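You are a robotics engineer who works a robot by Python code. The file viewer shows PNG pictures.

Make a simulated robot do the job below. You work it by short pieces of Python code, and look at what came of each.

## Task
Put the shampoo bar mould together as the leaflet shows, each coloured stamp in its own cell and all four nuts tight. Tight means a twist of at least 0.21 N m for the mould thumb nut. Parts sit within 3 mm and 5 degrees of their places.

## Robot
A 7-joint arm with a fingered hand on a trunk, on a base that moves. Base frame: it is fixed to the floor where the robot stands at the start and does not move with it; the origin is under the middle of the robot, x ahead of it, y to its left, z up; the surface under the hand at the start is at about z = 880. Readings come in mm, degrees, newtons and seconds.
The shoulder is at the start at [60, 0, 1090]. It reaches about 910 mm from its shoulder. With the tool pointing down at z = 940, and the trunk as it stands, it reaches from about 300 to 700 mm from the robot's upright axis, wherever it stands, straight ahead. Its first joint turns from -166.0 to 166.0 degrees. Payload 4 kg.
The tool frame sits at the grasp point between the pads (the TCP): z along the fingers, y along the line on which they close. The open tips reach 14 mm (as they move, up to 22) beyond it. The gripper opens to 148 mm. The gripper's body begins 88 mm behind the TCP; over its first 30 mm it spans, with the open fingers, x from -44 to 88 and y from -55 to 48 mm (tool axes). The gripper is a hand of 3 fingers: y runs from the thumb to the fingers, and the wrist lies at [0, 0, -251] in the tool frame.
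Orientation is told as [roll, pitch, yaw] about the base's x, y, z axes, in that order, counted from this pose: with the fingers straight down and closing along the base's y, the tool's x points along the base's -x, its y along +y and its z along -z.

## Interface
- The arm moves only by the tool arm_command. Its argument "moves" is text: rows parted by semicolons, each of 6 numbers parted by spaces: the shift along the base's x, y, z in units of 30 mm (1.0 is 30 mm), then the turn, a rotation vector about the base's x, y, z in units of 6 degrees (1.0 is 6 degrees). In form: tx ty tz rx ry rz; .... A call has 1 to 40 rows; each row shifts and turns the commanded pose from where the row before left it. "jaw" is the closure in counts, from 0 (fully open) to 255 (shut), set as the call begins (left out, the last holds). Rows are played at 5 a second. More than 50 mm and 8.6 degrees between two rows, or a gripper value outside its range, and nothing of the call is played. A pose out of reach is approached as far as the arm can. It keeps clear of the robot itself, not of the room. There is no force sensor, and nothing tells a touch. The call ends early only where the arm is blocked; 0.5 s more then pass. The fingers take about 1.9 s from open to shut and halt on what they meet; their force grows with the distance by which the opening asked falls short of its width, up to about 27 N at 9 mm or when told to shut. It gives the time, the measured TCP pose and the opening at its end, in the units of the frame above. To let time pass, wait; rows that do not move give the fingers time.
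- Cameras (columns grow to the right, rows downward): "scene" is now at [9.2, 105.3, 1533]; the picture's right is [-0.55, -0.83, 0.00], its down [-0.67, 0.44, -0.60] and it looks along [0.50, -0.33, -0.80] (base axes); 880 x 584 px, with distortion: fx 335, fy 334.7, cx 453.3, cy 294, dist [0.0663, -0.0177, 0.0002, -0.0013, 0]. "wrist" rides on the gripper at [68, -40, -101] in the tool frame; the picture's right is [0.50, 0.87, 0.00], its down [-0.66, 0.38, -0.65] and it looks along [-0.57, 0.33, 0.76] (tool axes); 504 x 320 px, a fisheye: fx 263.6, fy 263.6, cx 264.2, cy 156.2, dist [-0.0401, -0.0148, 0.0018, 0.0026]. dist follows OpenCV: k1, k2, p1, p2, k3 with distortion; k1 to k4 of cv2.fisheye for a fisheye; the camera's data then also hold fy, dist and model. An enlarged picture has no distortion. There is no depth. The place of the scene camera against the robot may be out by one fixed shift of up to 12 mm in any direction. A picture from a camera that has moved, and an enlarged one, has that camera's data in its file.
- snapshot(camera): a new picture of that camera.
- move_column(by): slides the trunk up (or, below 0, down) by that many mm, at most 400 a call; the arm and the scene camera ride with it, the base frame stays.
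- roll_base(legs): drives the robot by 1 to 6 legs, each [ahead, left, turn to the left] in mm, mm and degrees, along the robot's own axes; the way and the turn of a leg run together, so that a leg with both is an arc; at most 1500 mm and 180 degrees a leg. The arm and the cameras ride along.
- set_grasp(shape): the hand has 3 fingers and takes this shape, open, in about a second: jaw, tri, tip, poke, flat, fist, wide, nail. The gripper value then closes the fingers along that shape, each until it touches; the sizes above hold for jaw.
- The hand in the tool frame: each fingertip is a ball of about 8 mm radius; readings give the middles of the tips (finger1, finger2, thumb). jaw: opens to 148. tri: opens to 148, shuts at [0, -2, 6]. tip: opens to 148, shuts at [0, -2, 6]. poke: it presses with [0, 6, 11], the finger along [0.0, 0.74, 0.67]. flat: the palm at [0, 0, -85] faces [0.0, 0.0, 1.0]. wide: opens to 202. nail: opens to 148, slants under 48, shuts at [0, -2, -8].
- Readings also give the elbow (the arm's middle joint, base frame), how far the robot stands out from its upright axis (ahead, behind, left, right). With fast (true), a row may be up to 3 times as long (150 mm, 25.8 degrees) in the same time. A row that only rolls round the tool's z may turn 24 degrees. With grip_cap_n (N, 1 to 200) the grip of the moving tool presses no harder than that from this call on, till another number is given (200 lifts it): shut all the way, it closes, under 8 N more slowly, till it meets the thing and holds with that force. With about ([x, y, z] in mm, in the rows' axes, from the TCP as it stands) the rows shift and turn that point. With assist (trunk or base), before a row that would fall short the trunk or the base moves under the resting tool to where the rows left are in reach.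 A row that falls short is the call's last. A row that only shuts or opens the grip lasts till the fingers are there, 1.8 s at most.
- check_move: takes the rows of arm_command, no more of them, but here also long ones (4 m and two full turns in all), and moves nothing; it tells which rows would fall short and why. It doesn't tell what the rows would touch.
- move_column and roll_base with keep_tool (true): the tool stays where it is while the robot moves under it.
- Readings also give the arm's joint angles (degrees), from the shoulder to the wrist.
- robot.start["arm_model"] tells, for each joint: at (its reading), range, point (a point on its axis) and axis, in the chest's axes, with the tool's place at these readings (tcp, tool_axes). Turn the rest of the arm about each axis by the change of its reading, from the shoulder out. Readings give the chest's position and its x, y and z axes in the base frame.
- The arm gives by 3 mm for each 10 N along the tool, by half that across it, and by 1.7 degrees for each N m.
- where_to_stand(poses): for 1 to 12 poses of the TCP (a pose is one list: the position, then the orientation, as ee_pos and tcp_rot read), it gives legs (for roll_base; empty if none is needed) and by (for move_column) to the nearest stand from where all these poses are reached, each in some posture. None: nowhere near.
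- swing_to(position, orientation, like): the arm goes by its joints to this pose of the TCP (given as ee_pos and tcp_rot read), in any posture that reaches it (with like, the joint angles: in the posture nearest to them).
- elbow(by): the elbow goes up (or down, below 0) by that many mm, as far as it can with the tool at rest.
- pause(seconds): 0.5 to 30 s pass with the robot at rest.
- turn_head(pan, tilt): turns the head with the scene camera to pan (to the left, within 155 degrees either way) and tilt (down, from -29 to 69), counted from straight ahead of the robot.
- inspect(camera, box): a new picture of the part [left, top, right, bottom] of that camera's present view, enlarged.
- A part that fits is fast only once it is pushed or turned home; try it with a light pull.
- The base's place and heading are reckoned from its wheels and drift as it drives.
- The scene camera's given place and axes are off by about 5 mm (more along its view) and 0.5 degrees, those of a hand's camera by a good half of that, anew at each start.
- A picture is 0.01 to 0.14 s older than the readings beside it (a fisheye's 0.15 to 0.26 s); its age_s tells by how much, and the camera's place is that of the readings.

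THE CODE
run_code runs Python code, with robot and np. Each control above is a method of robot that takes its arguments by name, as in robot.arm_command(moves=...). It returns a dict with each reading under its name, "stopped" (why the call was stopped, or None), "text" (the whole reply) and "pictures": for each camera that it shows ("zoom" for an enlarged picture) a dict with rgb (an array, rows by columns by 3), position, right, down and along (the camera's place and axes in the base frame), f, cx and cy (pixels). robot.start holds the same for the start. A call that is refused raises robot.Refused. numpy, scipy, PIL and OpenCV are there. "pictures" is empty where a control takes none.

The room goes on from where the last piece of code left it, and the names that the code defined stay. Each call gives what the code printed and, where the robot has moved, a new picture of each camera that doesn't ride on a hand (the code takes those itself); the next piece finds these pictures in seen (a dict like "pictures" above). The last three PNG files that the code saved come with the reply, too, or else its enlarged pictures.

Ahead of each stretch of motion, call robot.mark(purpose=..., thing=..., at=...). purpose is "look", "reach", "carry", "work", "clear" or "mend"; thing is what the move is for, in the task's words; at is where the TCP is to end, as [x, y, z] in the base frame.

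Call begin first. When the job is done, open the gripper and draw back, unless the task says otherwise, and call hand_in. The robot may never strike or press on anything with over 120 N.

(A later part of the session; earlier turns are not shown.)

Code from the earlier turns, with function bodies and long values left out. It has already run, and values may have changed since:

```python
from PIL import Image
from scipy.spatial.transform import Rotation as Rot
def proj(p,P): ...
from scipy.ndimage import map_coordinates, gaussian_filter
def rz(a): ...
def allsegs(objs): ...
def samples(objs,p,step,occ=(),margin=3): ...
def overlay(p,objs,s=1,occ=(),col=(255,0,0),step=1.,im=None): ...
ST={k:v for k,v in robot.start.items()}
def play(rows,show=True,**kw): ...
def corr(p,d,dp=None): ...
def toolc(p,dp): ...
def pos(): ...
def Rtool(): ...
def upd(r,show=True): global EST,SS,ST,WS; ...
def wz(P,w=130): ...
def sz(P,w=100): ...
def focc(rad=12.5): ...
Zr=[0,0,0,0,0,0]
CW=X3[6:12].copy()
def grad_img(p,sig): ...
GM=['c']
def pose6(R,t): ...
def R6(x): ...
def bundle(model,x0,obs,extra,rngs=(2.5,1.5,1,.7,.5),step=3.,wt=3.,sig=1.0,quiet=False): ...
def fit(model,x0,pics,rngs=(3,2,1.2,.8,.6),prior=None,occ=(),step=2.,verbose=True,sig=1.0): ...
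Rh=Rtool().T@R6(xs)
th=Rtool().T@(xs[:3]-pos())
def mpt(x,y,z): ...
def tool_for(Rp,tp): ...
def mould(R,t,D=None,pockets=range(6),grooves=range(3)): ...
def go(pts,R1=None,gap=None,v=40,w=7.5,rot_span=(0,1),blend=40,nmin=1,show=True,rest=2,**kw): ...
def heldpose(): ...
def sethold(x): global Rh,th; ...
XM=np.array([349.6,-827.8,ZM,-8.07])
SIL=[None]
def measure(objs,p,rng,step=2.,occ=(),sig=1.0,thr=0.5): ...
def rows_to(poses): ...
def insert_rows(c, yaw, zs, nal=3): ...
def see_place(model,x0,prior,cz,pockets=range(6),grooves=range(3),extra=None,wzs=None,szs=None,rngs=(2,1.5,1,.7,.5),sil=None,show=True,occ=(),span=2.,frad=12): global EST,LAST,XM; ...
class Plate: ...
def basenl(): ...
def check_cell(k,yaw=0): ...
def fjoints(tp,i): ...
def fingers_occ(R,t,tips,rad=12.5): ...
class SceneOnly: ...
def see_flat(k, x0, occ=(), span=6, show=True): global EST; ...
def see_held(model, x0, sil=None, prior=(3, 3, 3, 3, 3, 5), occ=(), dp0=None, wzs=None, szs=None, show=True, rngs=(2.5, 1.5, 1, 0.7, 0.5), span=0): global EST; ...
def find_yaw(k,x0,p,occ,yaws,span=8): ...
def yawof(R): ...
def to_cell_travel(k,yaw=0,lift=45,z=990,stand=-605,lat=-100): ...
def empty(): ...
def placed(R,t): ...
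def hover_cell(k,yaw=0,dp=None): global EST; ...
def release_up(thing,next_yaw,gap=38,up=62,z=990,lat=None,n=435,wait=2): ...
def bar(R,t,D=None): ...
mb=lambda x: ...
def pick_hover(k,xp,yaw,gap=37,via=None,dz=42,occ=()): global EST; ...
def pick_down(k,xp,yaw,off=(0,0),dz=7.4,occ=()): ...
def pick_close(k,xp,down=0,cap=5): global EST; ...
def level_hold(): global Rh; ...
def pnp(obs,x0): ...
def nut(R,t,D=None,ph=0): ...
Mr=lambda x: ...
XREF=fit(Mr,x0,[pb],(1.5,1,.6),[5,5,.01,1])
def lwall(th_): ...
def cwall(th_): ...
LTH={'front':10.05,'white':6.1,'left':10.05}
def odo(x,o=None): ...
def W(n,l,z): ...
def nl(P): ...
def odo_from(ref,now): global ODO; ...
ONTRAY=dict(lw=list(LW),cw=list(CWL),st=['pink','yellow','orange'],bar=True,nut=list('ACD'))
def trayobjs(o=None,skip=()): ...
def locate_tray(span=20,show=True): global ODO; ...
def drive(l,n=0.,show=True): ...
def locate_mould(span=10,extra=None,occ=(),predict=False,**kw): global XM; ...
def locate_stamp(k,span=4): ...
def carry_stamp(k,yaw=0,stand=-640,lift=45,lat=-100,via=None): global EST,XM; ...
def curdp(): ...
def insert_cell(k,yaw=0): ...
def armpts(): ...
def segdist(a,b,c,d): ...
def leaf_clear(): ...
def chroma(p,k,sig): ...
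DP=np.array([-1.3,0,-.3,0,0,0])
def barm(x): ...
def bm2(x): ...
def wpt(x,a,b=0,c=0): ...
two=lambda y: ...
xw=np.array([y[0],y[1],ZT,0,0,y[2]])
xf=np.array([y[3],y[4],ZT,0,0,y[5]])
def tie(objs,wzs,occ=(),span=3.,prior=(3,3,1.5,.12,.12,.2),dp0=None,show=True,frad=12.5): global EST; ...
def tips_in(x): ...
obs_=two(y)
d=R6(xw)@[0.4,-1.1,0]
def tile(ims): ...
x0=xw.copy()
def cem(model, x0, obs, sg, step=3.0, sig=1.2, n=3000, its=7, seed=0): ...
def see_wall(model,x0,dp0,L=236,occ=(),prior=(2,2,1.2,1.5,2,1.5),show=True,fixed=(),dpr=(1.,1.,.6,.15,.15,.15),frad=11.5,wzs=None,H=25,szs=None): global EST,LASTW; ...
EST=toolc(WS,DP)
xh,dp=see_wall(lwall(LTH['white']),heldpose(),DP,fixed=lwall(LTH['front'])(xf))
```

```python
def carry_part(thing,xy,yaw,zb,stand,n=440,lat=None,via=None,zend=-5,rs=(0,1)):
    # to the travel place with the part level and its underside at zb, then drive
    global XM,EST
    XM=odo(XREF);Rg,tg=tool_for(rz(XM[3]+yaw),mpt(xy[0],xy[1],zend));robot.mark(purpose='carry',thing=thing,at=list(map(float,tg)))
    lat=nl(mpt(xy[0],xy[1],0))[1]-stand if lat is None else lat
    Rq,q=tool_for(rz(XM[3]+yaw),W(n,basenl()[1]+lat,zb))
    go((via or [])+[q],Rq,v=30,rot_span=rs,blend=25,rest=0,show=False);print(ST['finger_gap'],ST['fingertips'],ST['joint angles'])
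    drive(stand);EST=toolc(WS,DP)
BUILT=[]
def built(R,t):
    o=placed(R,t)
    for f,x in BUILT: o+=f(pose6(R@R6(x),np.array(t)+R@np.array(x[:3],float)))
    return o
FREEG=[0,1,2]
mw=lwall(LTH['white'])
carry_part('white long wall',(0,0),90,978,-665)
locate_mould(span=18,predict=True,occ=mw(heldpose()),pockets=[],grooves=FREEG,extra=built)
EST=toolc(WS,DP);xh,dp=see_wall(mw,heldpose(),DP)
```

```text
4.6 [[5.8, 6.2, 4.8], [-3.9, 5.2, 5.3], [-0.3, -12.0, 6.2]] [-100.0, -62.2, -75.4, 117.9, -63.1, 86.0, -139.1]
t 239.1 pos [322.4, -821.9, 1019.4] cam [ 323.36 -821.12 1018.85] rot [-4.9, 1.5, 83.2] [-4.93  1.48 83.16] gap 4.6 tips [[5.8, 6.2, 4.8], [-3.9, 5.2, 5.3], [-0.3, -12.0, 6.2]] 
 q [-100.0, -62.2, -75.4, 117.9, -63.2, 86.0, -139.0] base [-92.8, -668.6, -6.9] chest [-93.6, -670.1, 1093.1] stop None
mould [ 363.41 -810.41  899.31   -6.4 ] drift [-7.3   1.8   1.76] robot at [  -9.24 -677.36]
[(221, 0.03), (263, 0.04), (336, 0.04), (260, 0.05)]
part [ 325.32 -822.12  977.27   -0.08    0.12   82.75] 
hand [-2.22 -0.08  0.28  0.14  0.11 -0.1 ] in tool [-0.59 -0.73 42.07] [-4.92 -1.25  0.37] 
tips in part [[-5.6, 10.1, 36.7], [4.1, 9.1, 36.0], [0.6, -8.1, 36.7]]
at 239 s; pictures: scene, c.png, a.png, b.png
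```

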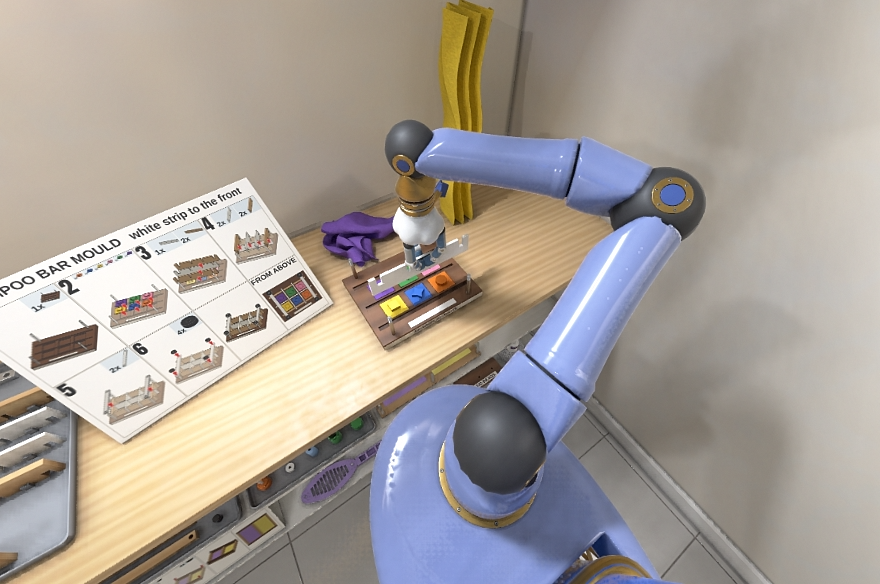

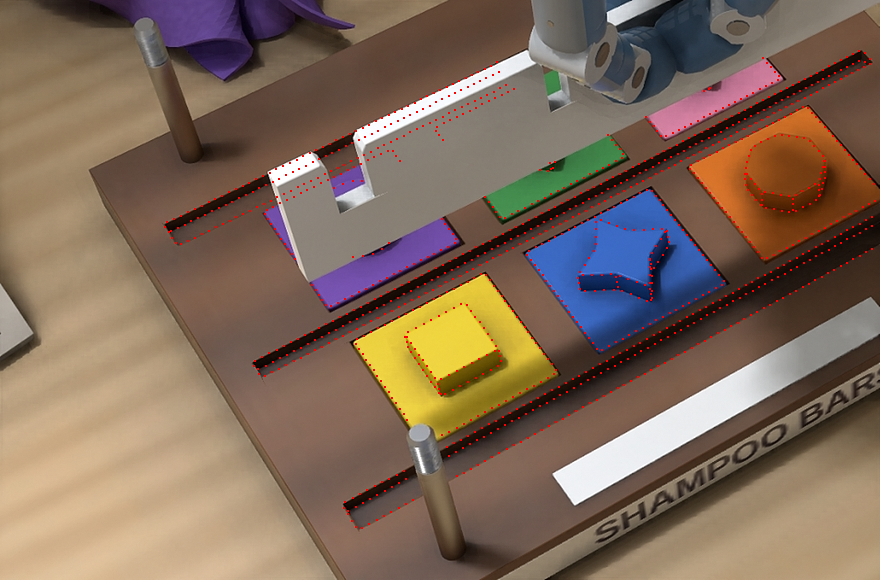

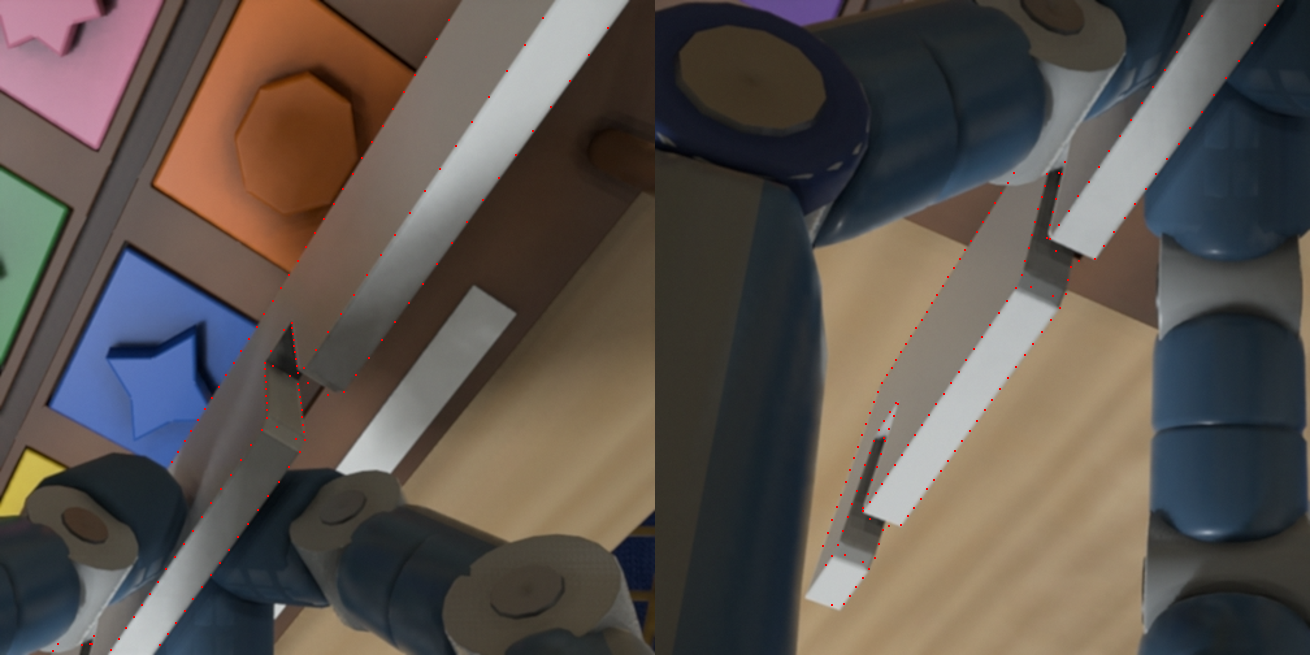

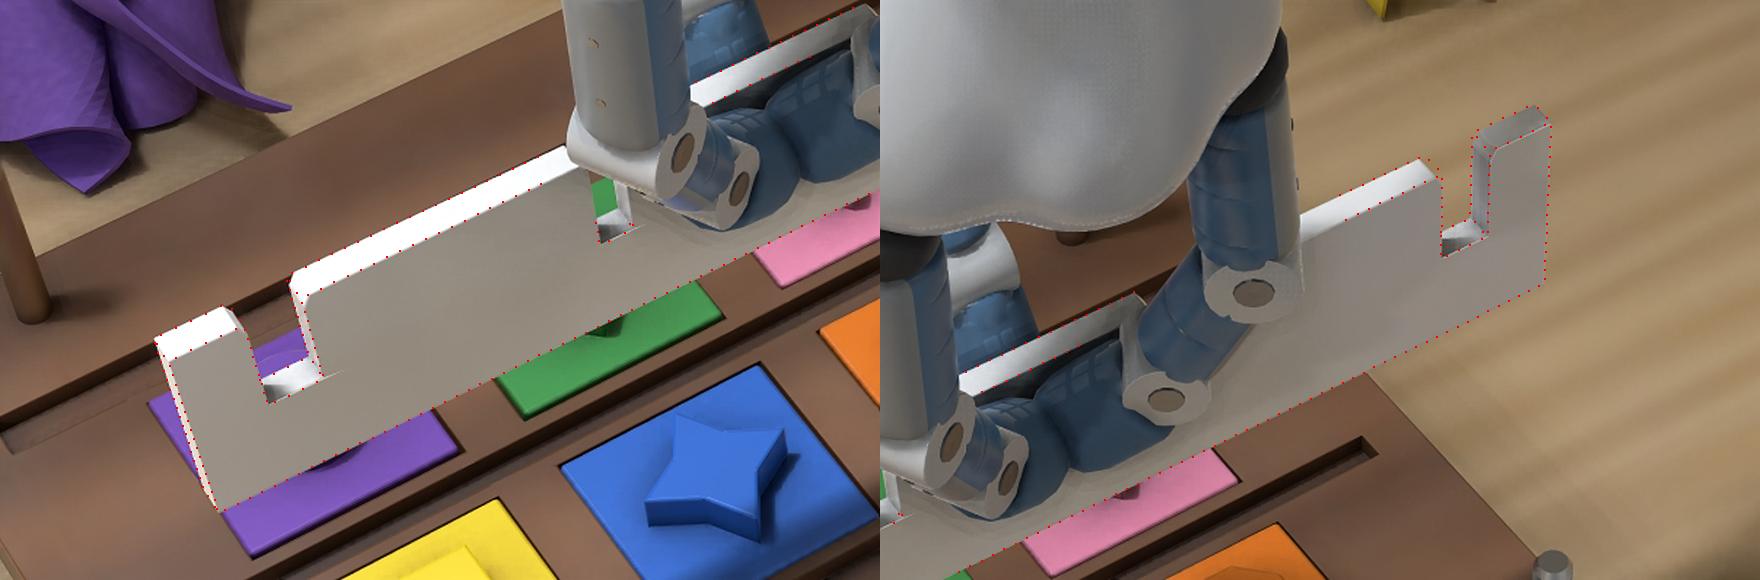

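```python
def relof(x): return pose6(rz(-XM[3])@R6(x),rz(-XM[3])@(np.array(x[:3])-XM[:3]))
def see_fit(model,x0,dp0,L=236,H=15,prior=(1.2,1.2,1,.8,.8,.6),wzs=None,szs=None,show=True,occ=(),frad=11.5,extra=None,use_cem=True):
    # part, mould and hand camera together
    global EST,XM,LASTW
    x0=np.array(x0,float);EST=toolc(WS,dp0);O_=focc(frad)+list(occ);GM[0]='h';SIL[0]=None
    s=1 if (R6(x0)[:,0]@(Rtool()@[1,0,0]))>0 else -1
    MM=lambda m:mould(rz(m[3]),m[:3],None,[],FREEG)+built(rz(m[3]),m[:3])+(extra(rz(m[3]),m[:3]) if extra else [])
    pw=[wz(P,w) for P,w in (wzs or [(wpt(x0,s*35,0,H),160),(wpt(x0,-s*55,0,H),130)])]
    ps=[sz(P,w) for P,w in (szs or [(wpt(x0,a,0,H),L*.3) for a in (L*.31,-L*.31)])]+[sz(mpt(0,0,0),150)]
    Oh=O_+model(x0);XM=fit(MM,XM,ps,(1.2,.8,.5),[2,2,.2,.5],Oh,3,False);fixed=MM(XM)
    y=cem(lambda y:fixed,dp0,[((lambda y,q=q:corr(q,CW,y)),Oh) for q in pw],[1.,1.,.6,0,0,0],n=1200)
    x0[:3]+=(y-dp0)[:3];O_=O_+[Plate()];obs=[((lambda x,q=q:corr(q,CW,x[6:12])),O_) for q in pw]+[((lambda x,q=q:q),O_) for q in ps]
    x=X0_=np.r_[x0,y,XM]
    if use_cem: x=cem(lambda x:model(x[:6]),X0_,[(cf,O_+fixed) for cf,_ in obs[:-1]],np.r_[prior,np.zeros(10)])
    pr=np.r_[prior,1,1,.6,.15,.15,.15,1,1,.2,.3];M=lambda x:model(x[:6])+MM(x[12:])
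    x,sd=bundle(M,x,obs,lambda x:(x-X0_)/pr,(.9,.6,.45),2.);XM=x[12:].copy();EST=toolc(WS,x[6:12]);sethold(x[:6]);rel=relof(x[:6]);LASTW=(pw,ps,O_)
    print('mould',XM,'hand',x[6:12],'\nin tool',th,np.degrees(Rot.from_matrix(Rh@np.diag([-1,1,-1.])).as_rotvec()),'\nin mould frame',rel,'ends',[(rel[:3]+R6(rel)@[a,0,0]).round(2).tolist() for a in (L/2,-L/2)])
    if show:
        ob=M(x);tile([overlay(corr(q,CW,x[6:12]),ob,1.3,O_,step=2.5) for q in pw]).save('a.png');tile([overlay(q,ob,1,O_,step=2.5) for q in ps[:-1]]).save('b.png')
    return x[:6],x[6:12],rel
Rg,tg=tool_for(rz(XM[3]+90),mpt(0,0,5))
go([tg+[0,0,40],tg],Rg,v=20,w=3,rot_span=(0,.6),blend=25)
EST=toolc(WS,dp);xh,dp,rel=see_fit(mw,heldpose(),dp)
```

```text
t 240.9 pos [361.4, -810.5, 945.7] cam [ 361.54 -810.28  944.95] rot [-5.1, 1.3, 84.1] [-5.12  1.21 84.18] gap 4.6 tips [[5.8, 6.2, 4.8], [-3.9, 5.2, 5.3], [-0.3, -12.0, 6.2]] 
 q [-108.7, -66.9, -87.3, 117.2, -72.6, 79.1, -135.8] base [-92.8, -668.5, -7.0] chest [-92.3, -670.0, 1092.9] stop None
[(385, 0.09), (218, 0.04), (638, 0.09), (484, 0.08), (1319, 0.1)]
mould [ 363.39 -810.25  899.55   -6.35] hand [-0.86  0.48 -0.12  0.24  0.05 -0.21] 
in tool [-0.36 -0.8  42.05] [-4.9  -1.1   0.33] 
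in mould frame [ 1.76 -0.18  3.47  0.13 -0.14 90.03] ends [[1.69, 117.82, 3.75], [1.83, -118.18, 3.2]]
at 241 s; pictures: scene, a.png, b.png
```

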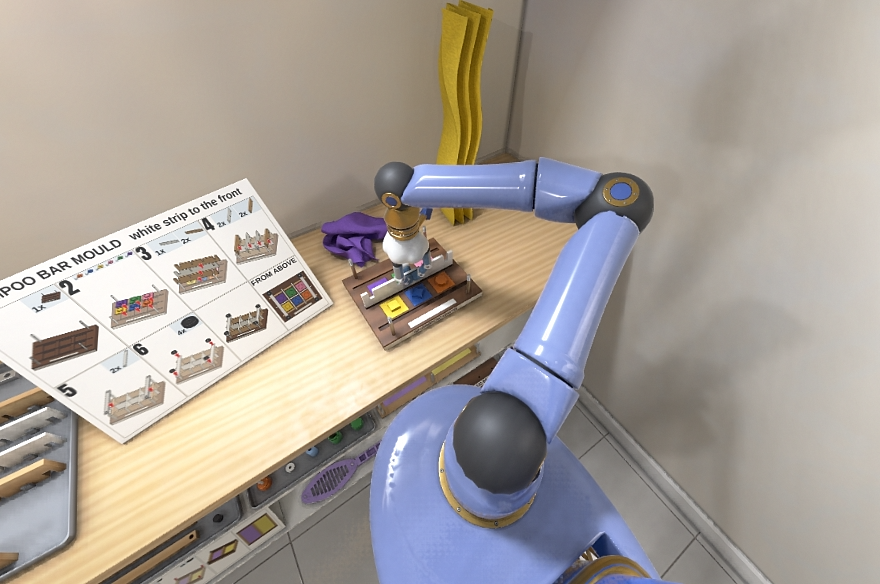

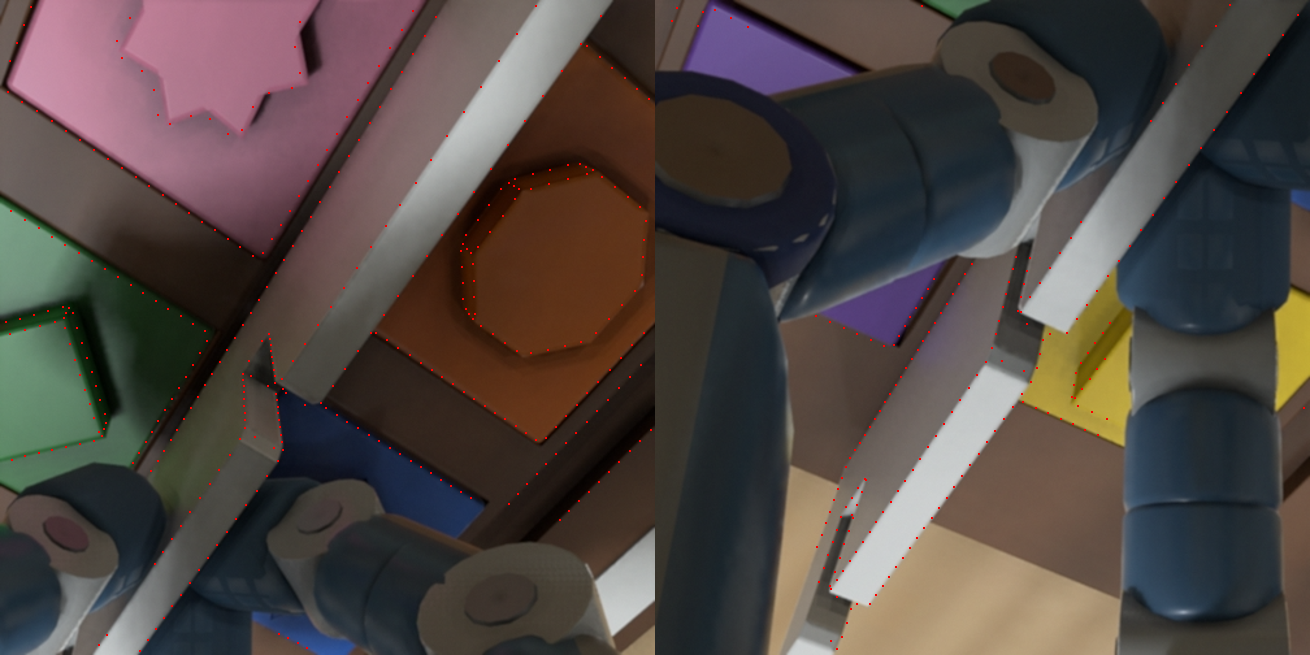

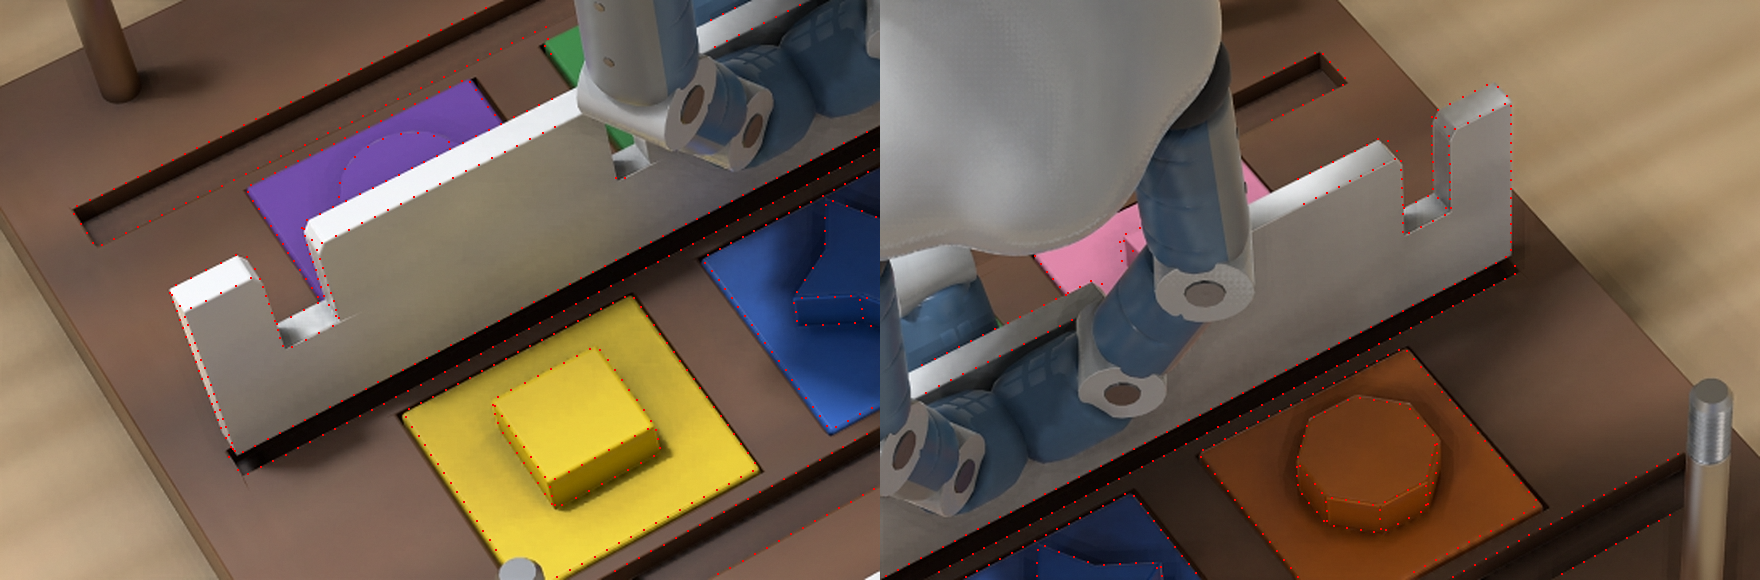

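```python
play(insert_rows((0,0),90,[2.8,1.6],nal=2)+[Zr,Zr])
EST=toolc(WS,dp);xh,dp,rel=see_fit(mw,heldpose(),dp)
```

```text
t 241.9 pos [359.4, -810.7, 943.1] cam [ 360.9  -809.6   944.01] rot [-4.8, 1.7, 84.1] [-4.83  1.65 84.12] gap 4.6 tips [[5.8, 6.2, 4.8], [-3.9, 5.2, 5.3], [-0.3, -12.0, 6.2]] 
 q [-108.7, -66.7, -87.5, 117.4, -72.7, 79.2, -135.5] base [-92.8, -668.5, -7.0] chest [-92.2, -669.9, 1092.9] stop None
[(439, 0.1), (266, 0.05), (635, 0.08), (491, 0.09), (1309, 0.11)]
mould [ 363.24 -810.04  899.55   -6.38] hand [-2.2   0.28 -1.14  0.29 -0.18 -0.03] 
in tool [ 0.14 -0.82 41.66] [-5.04 -1.19  0.37] 
in mould frame [-0.15 -0.86  1.91 -0.13  0.05 90.16] ends [[-0.47, 117.14, 1.63], [0.18, -118.85, 2.18]]
at 242 s; pictures: scene, a.png, b.png
```

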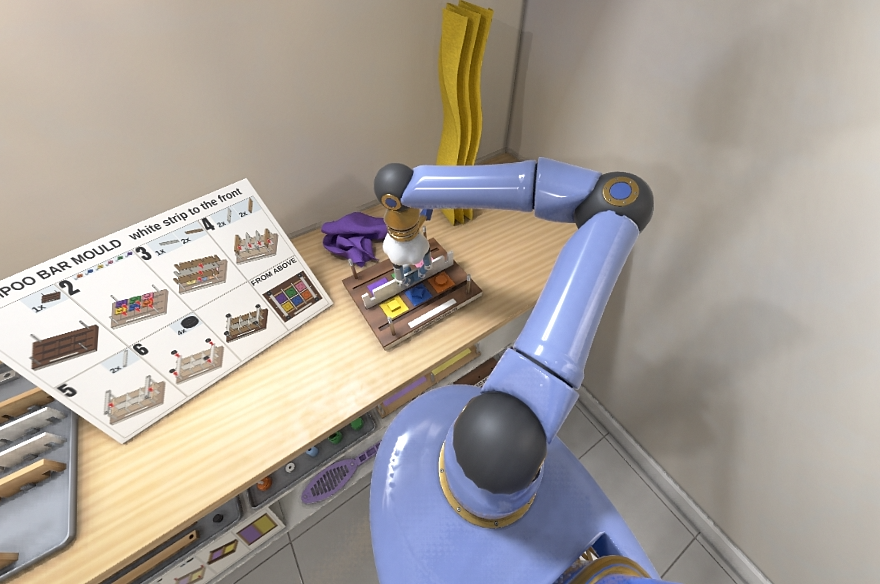

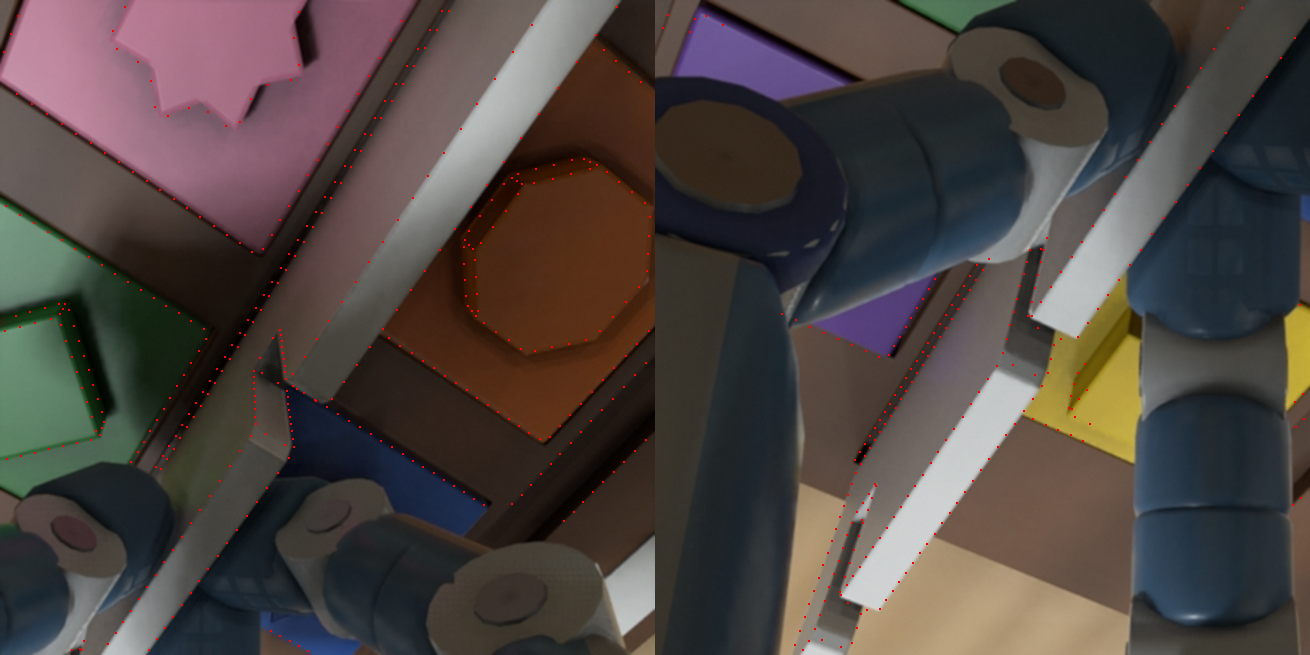

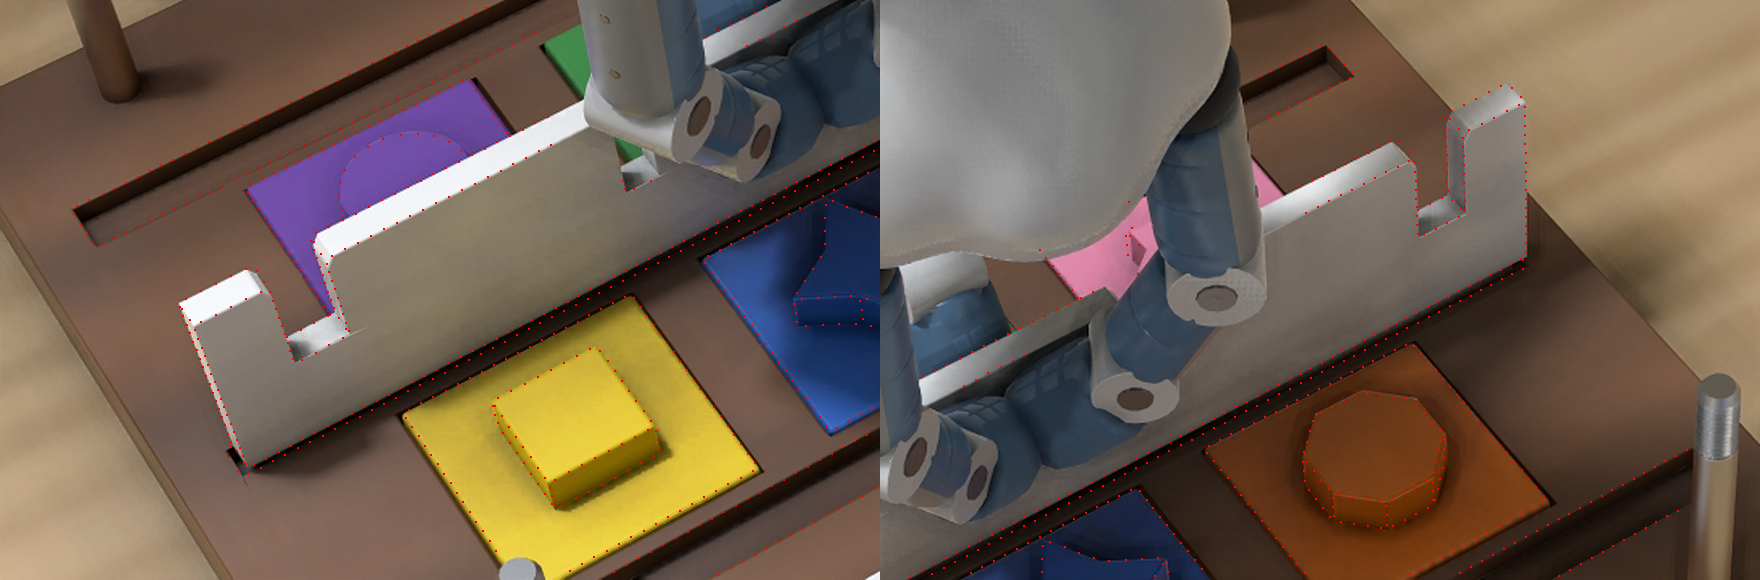

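```python
play(insert_rows((0,0),90,[1.6,1.0,-.3,-1.8,-3.2],nal=1)+[Zr,Zr])
EST=toolc(WS,dp);xh,dp,rel=see_fit(mw,heldpose(),dp)
```

```text
t 243.4 pos [357.7, -808.2, 941.3] cam [ 358.8  -808.61  942.51] rot [-5.2, 1.5, 83.8] [-5.15  1.41 83.82] gap 4.7 tips [[5.8, 6.2, 4.8], [-3.9, 5.2, 5.3], [-0.3, -12.0, 6.2]] 
 q [-108.6, -66.8, -87.8, 118.0, -73.0, 78.6, -134.9] base [-92.8, -668.5, -7.0] chest [-92.6, -669.9, 1093.0] stop None
[(427, 0.14), (262, 0.06), (625, 0.09), (455, 0.07), (1266, 0.11)]
mould [ 363.24 -810.17  899.59   -6.38] hand [-1.52  0.12 -1.78  0.21  0.02 -0.05] 
in tool [-0.5  -1.29 40.77] [-4.65 -1.25  0.43] 
in mould frame [-1.2   0.67  0.65  0.07 -0.46 89.78] ends [[-0.74, 118.67, 0.8], [-1.66, -117.33, 0.5]]
at 243 s; pictures: scene, a.png, b.png
```

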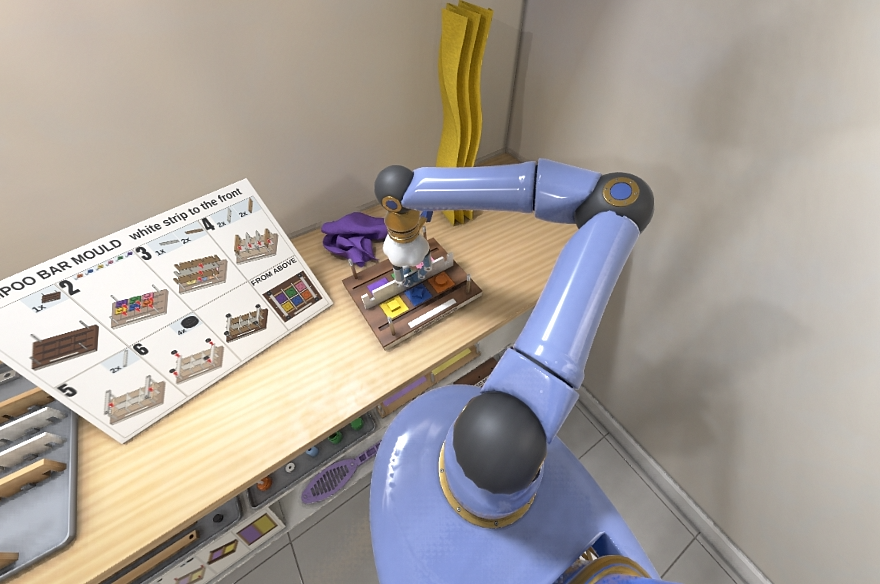

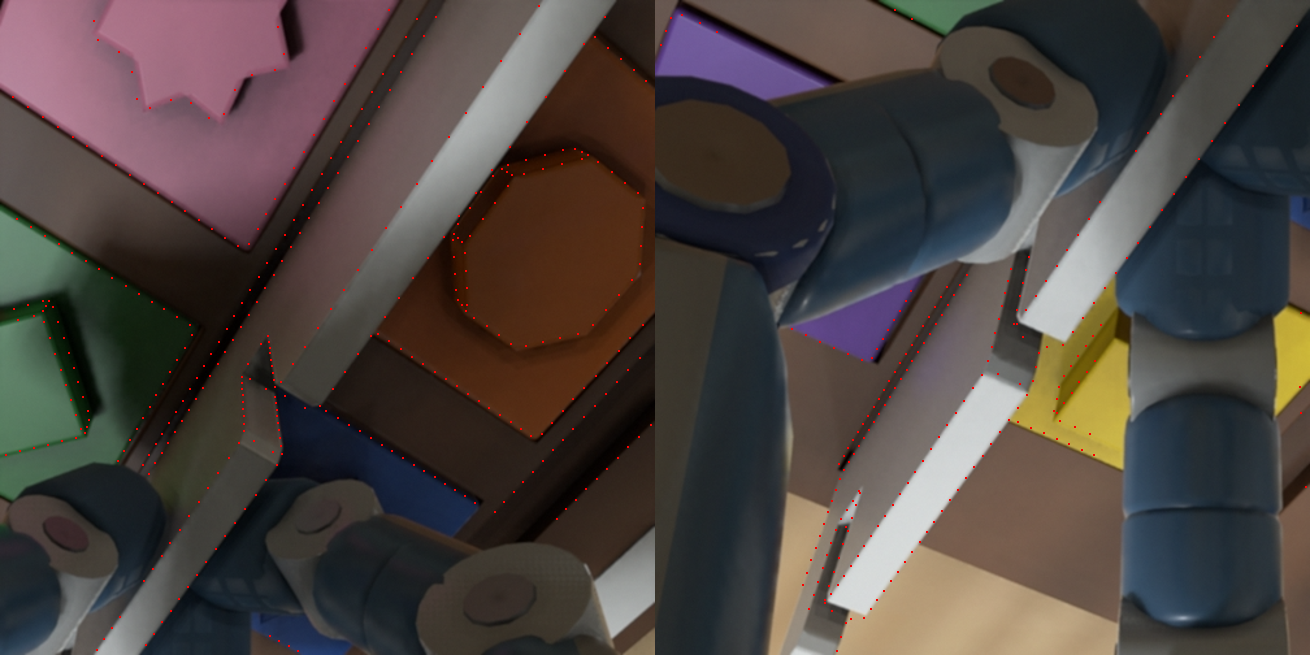

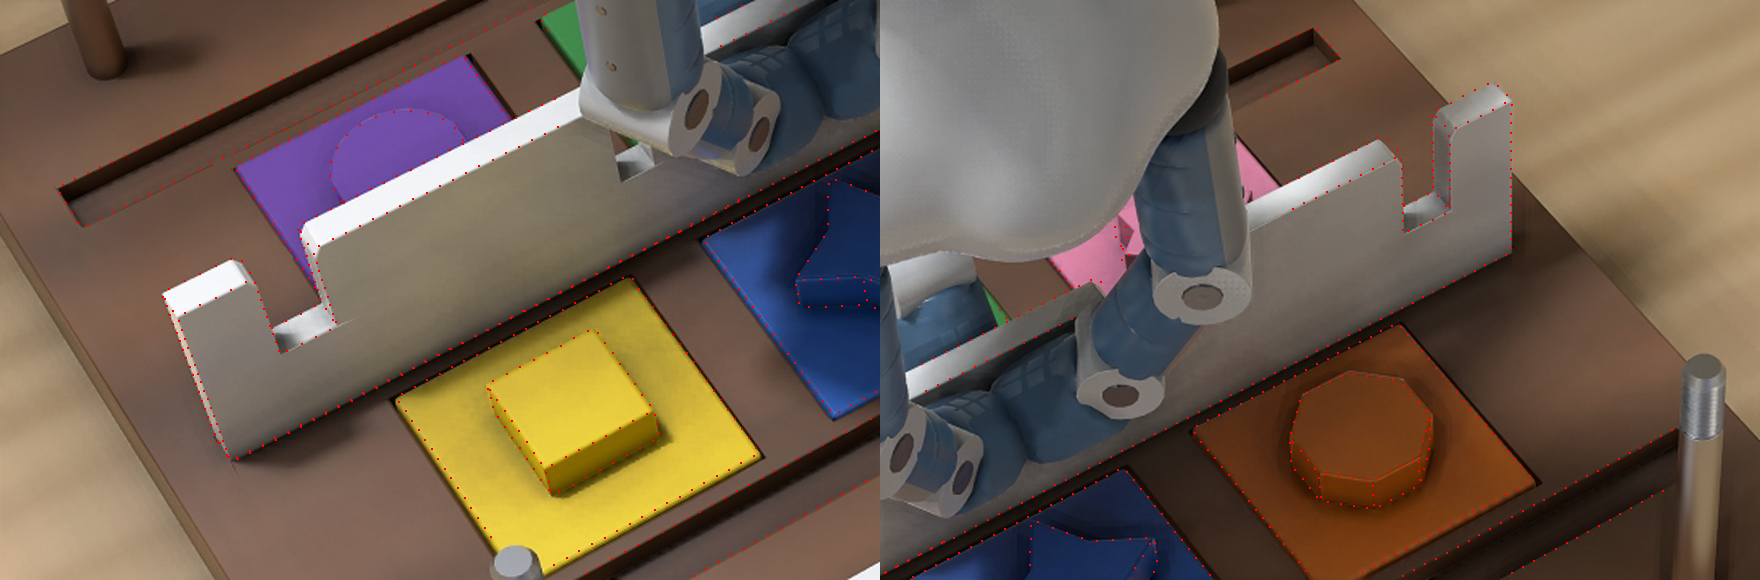

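```python
play([[0,0,2,0,0,0],[0,0,2.2,0,0,0],Zr,Zr])
EST=toolc(WS,dp);xh,dp,rel=see_fit(mw,heldpose(),dp)
```

```text
t 244.3 pos [359.2, -810.1, 943.0] cam [ 358.03 -808.19  942.69] rot [-5.0, 1.3, 83.8] [-5.    1.5  83.72] gap 4.6 tips [[5.8, 6.2, 4.8], [-3.9, 5.2, 5.3], [-0.3, -12.0, 6.2]] 
 q [-108.6, -66.6, -87.5, 117.8, -72.7, 78.8, -135.0] base [-92.8, -668.5, -7.0] chest [-92.3, -670.0, 1092.9] stop None
[(422, 0.11), (255, 0.07), (646, 0.09), (521, 0.08), (1332, 0.12)]
mould [ 363.26 -810.17  899.63   -6.35] hand [-0.49 -0.35 -0.08  0.16 -0.1  -0.01] 
in tool [-0.51 -1.02 41.45] [-4.93 -1.31  0.49] 
in mould frame [-1.17  0.54  1.78  0.01 -0.15 89.63] ends [[-0.4, 118.54, 1.8], [-1.94, -117.45, 1.77]]
at 244 s; pictures: scene, a.png, b.png
```

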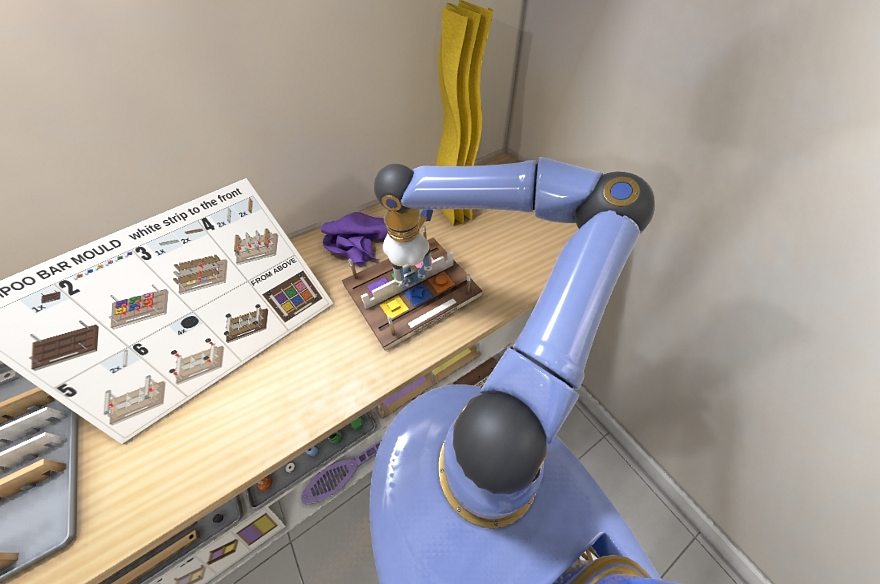

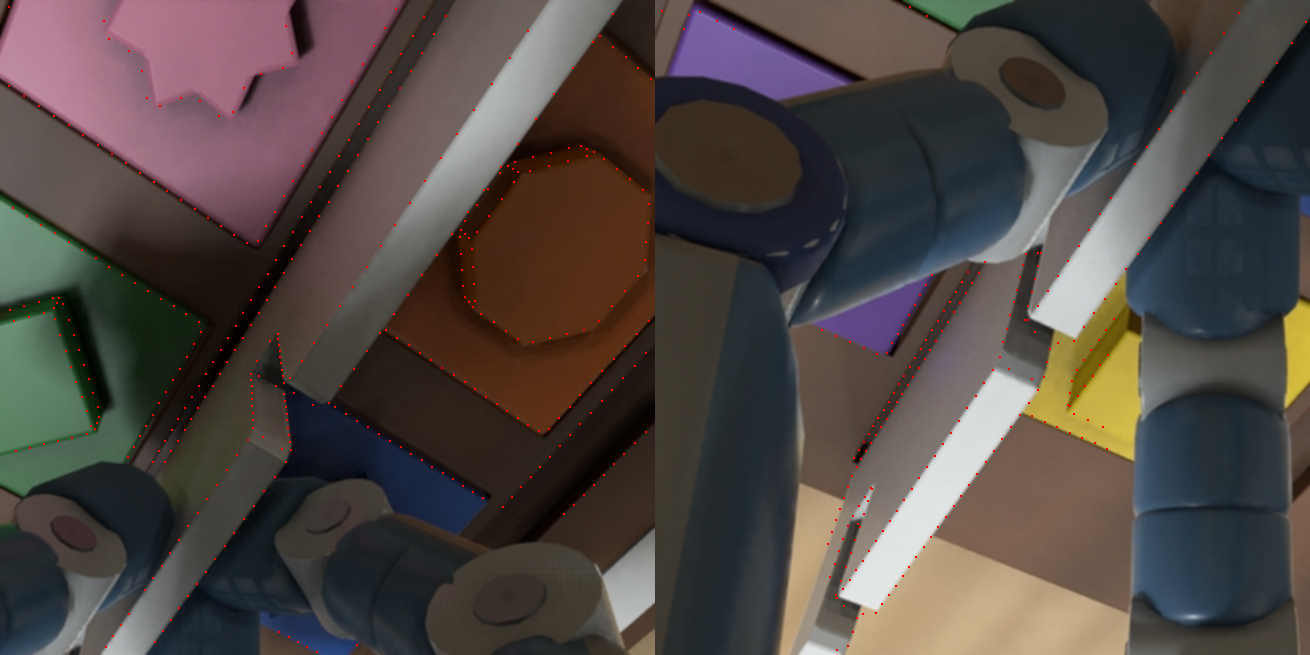

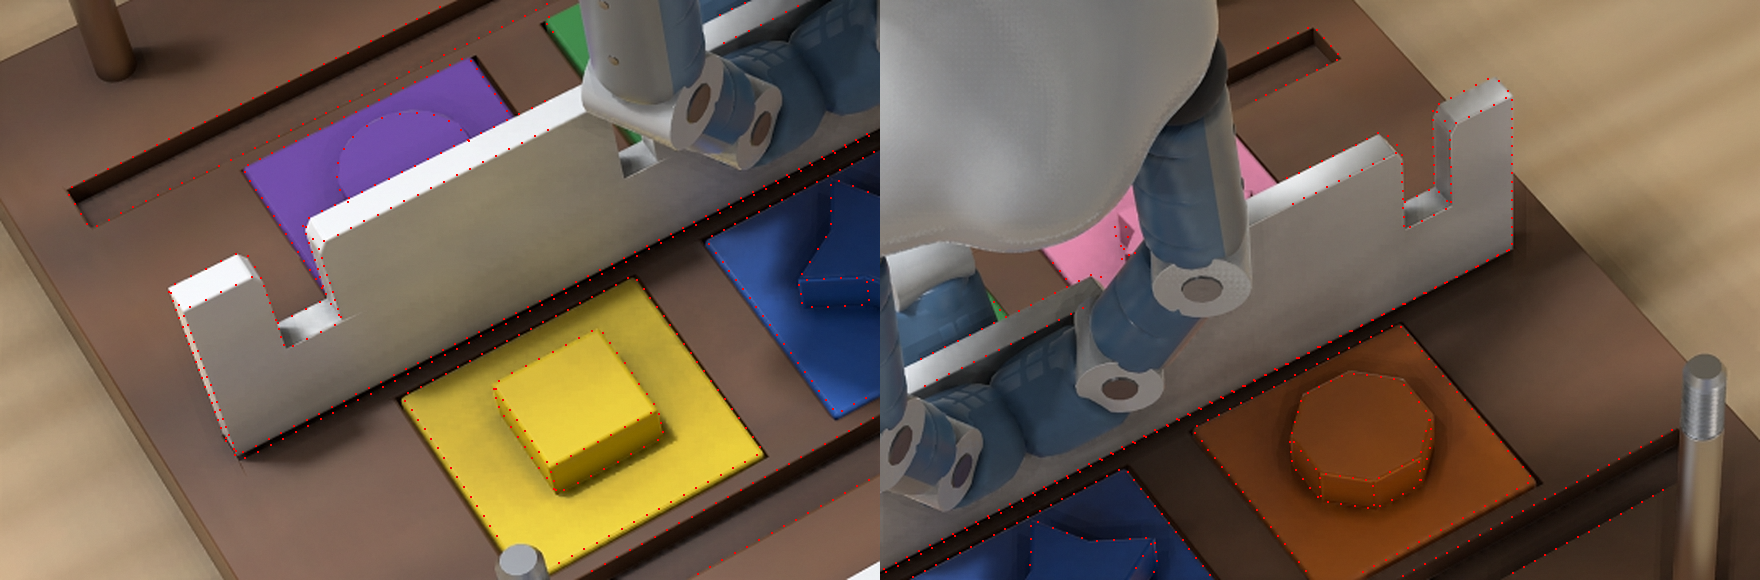

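```python
def mrows(steps):
    # steps in the mould's axes (dx,dy,dz,dyaw)
    return [np.r_[rz(XM[3])@np.array(s[:3],float),0,0,s[3] if len(s)>3 else 0] for s in steps]
play(mrows([(.4,-.45,-.6,.3),(.3,0,-.9),(.4,0,-.8),(.4,0,-.4),(.3,0,-.4),(0,0,-1.0)])+[Zr,Zr])
EST=toolc(WS,dp);xh,dp,rel=see_fit(mw,heldpose(),dp)
```

```text
t 246.0 pos [361.5, -809.5, 942.6] cam [ 360.83 -808.98  941.51] rot [-5.1, 1.5, 84.3] [-5.13  1.5  84.32] gap 4.6 tips [[5.8, 6.2, 4.8], [-3.9, 5.2, 5.3], [-0.3, -12.0, 6.2]] 
 q [-108.9, -66.8, -87.9, 117.4, -73.0, 78.6, -135.6] base [-92.8, -668.5, -6.9] chest [-92.7, -669.8, 1093.0] stop None
[(429, 0.09), (270, 0.03), (657, 0.12), (500, 0.07), (1323, 0.09)]
mould [ 363.24 -810.25  899.58   -6.32] hand [-1.1  -0.16 -0.07 -0.02 -0.15 -0.09] 
in tool [-0.95 -0.36 41.82] [-5.44 -1.43  0.54] 
in mould frame [ 0.6   0.61  0.25 -0.05  0.16 90.08] ends [[0.44, 118.61, 0.14], [0.76, -117.39, 0.35]]
at 246 s; pictures: scene, a.png, b.png
```

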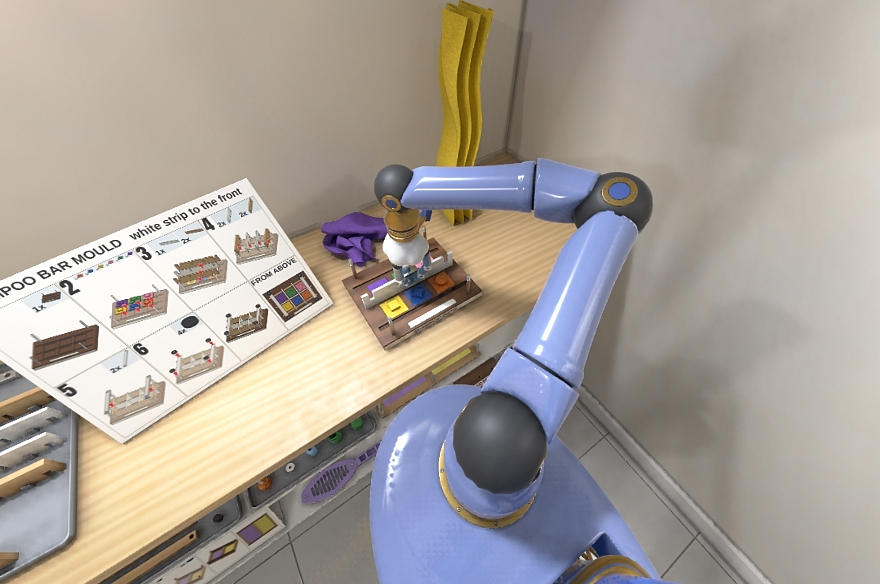

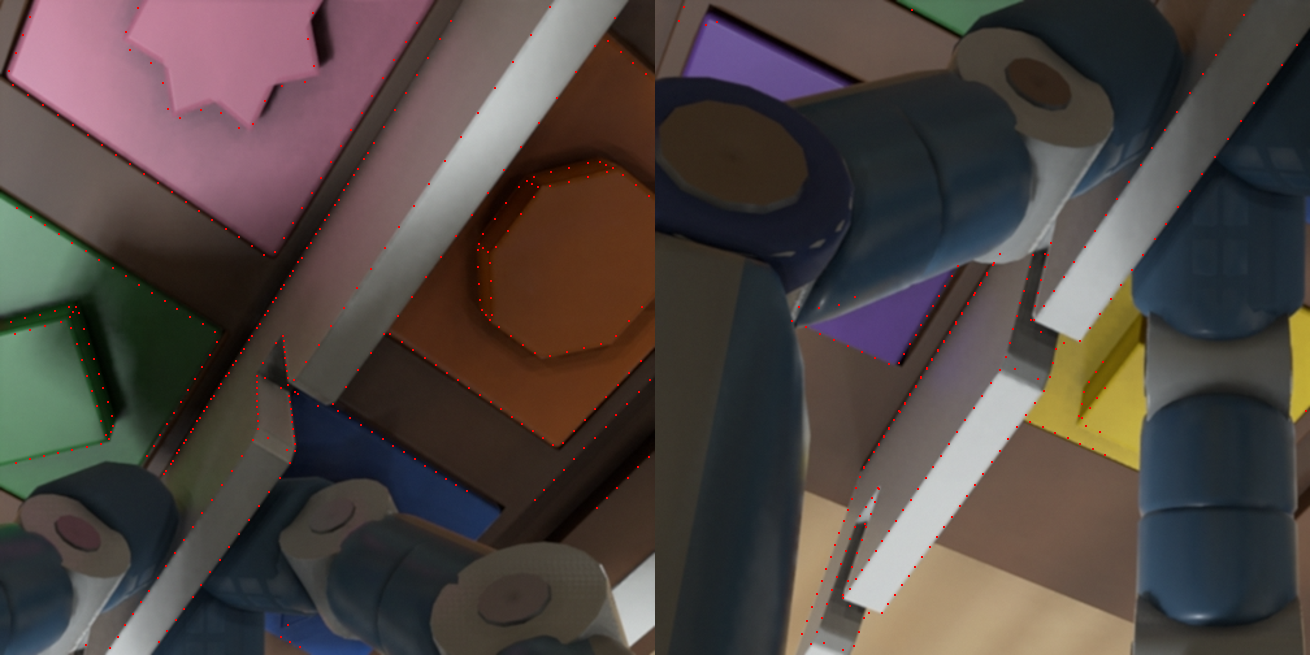

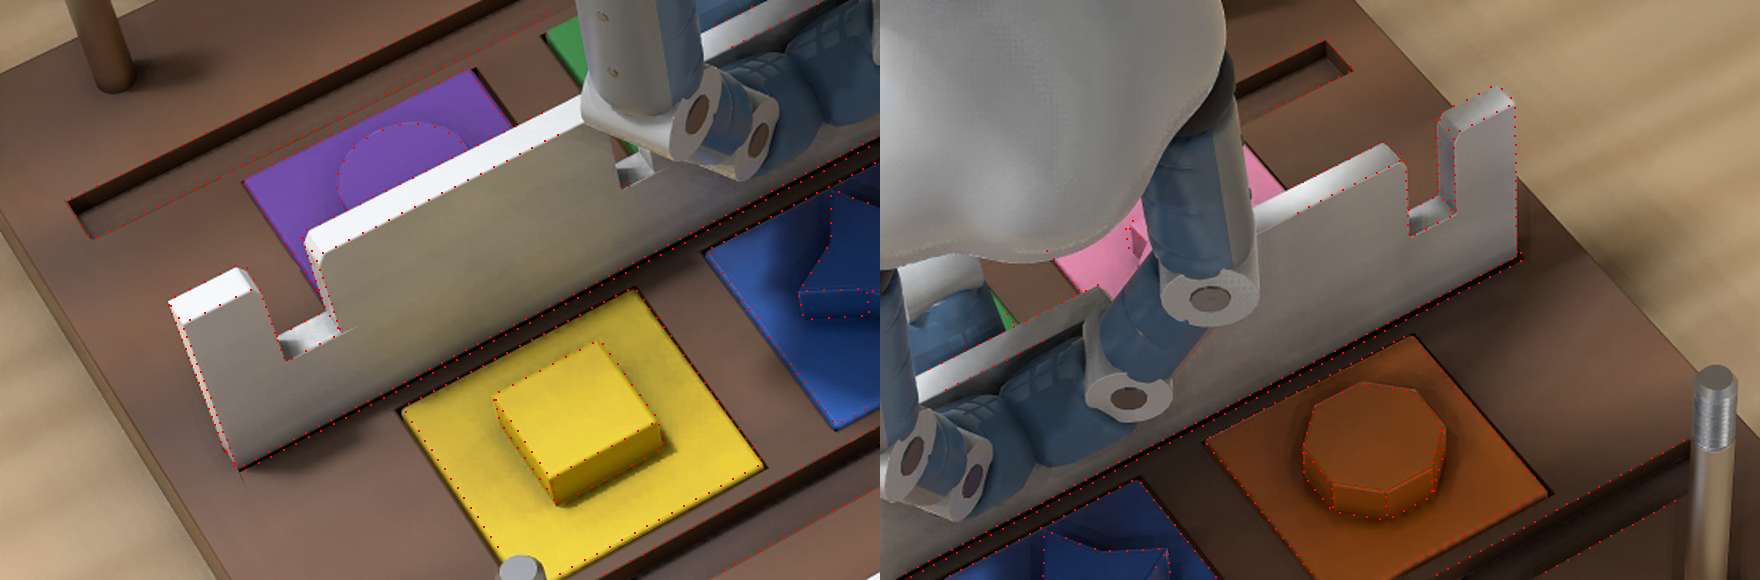

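```python
play(mrows([(0,-.5,.6),(-.3,-.4,0),(-.3,0,0),(-.3,0,0)])+[Zr,Zr])
EST=toolc(WS,dp);xh,dp,rel=see_fit(mw,heldpose(),dp)
```

```text
t 247.3 pos [361.2, -810.4, 941.4] cam [ 360.14 -808.76  941.53] rot [-5.2, 1.6, 84.4] [-5.16  1.39 84.29] gap 4.6 tips [[5.8, 6.2, 4.8], [-3.9, 5.2, 5.3], [-0.3, -12.0, 6.2]] 
 q [-108.7, -66.8, -87.9, 117.7, -73.0, 78.5, -135.6] base [-92.8, -668.5, -7.0] chest [-92.6, -670.0, 1093.0] stop None
[(395, 0.11), (265, 0.04), (645, 0.1), (520, 0.08), (1330, 0.11)]
mould [ 363.29 -810.14  899.51   -6.34] hand [-1.07 -1.06 -0.34 -0.14 -0.23 -0.06] 
in tool [-0.77 -1.27 41.87] [-3.91 -1.46  0.41] 
in mould frame [ 0.98 -0.42  0.11 -0.02 -1.49 90.25] ends [[0.46, 117.58, 0.05], [1.5, -118.42, 0.17]]
at 247 s; pictures: scene, a.png, b.png
```

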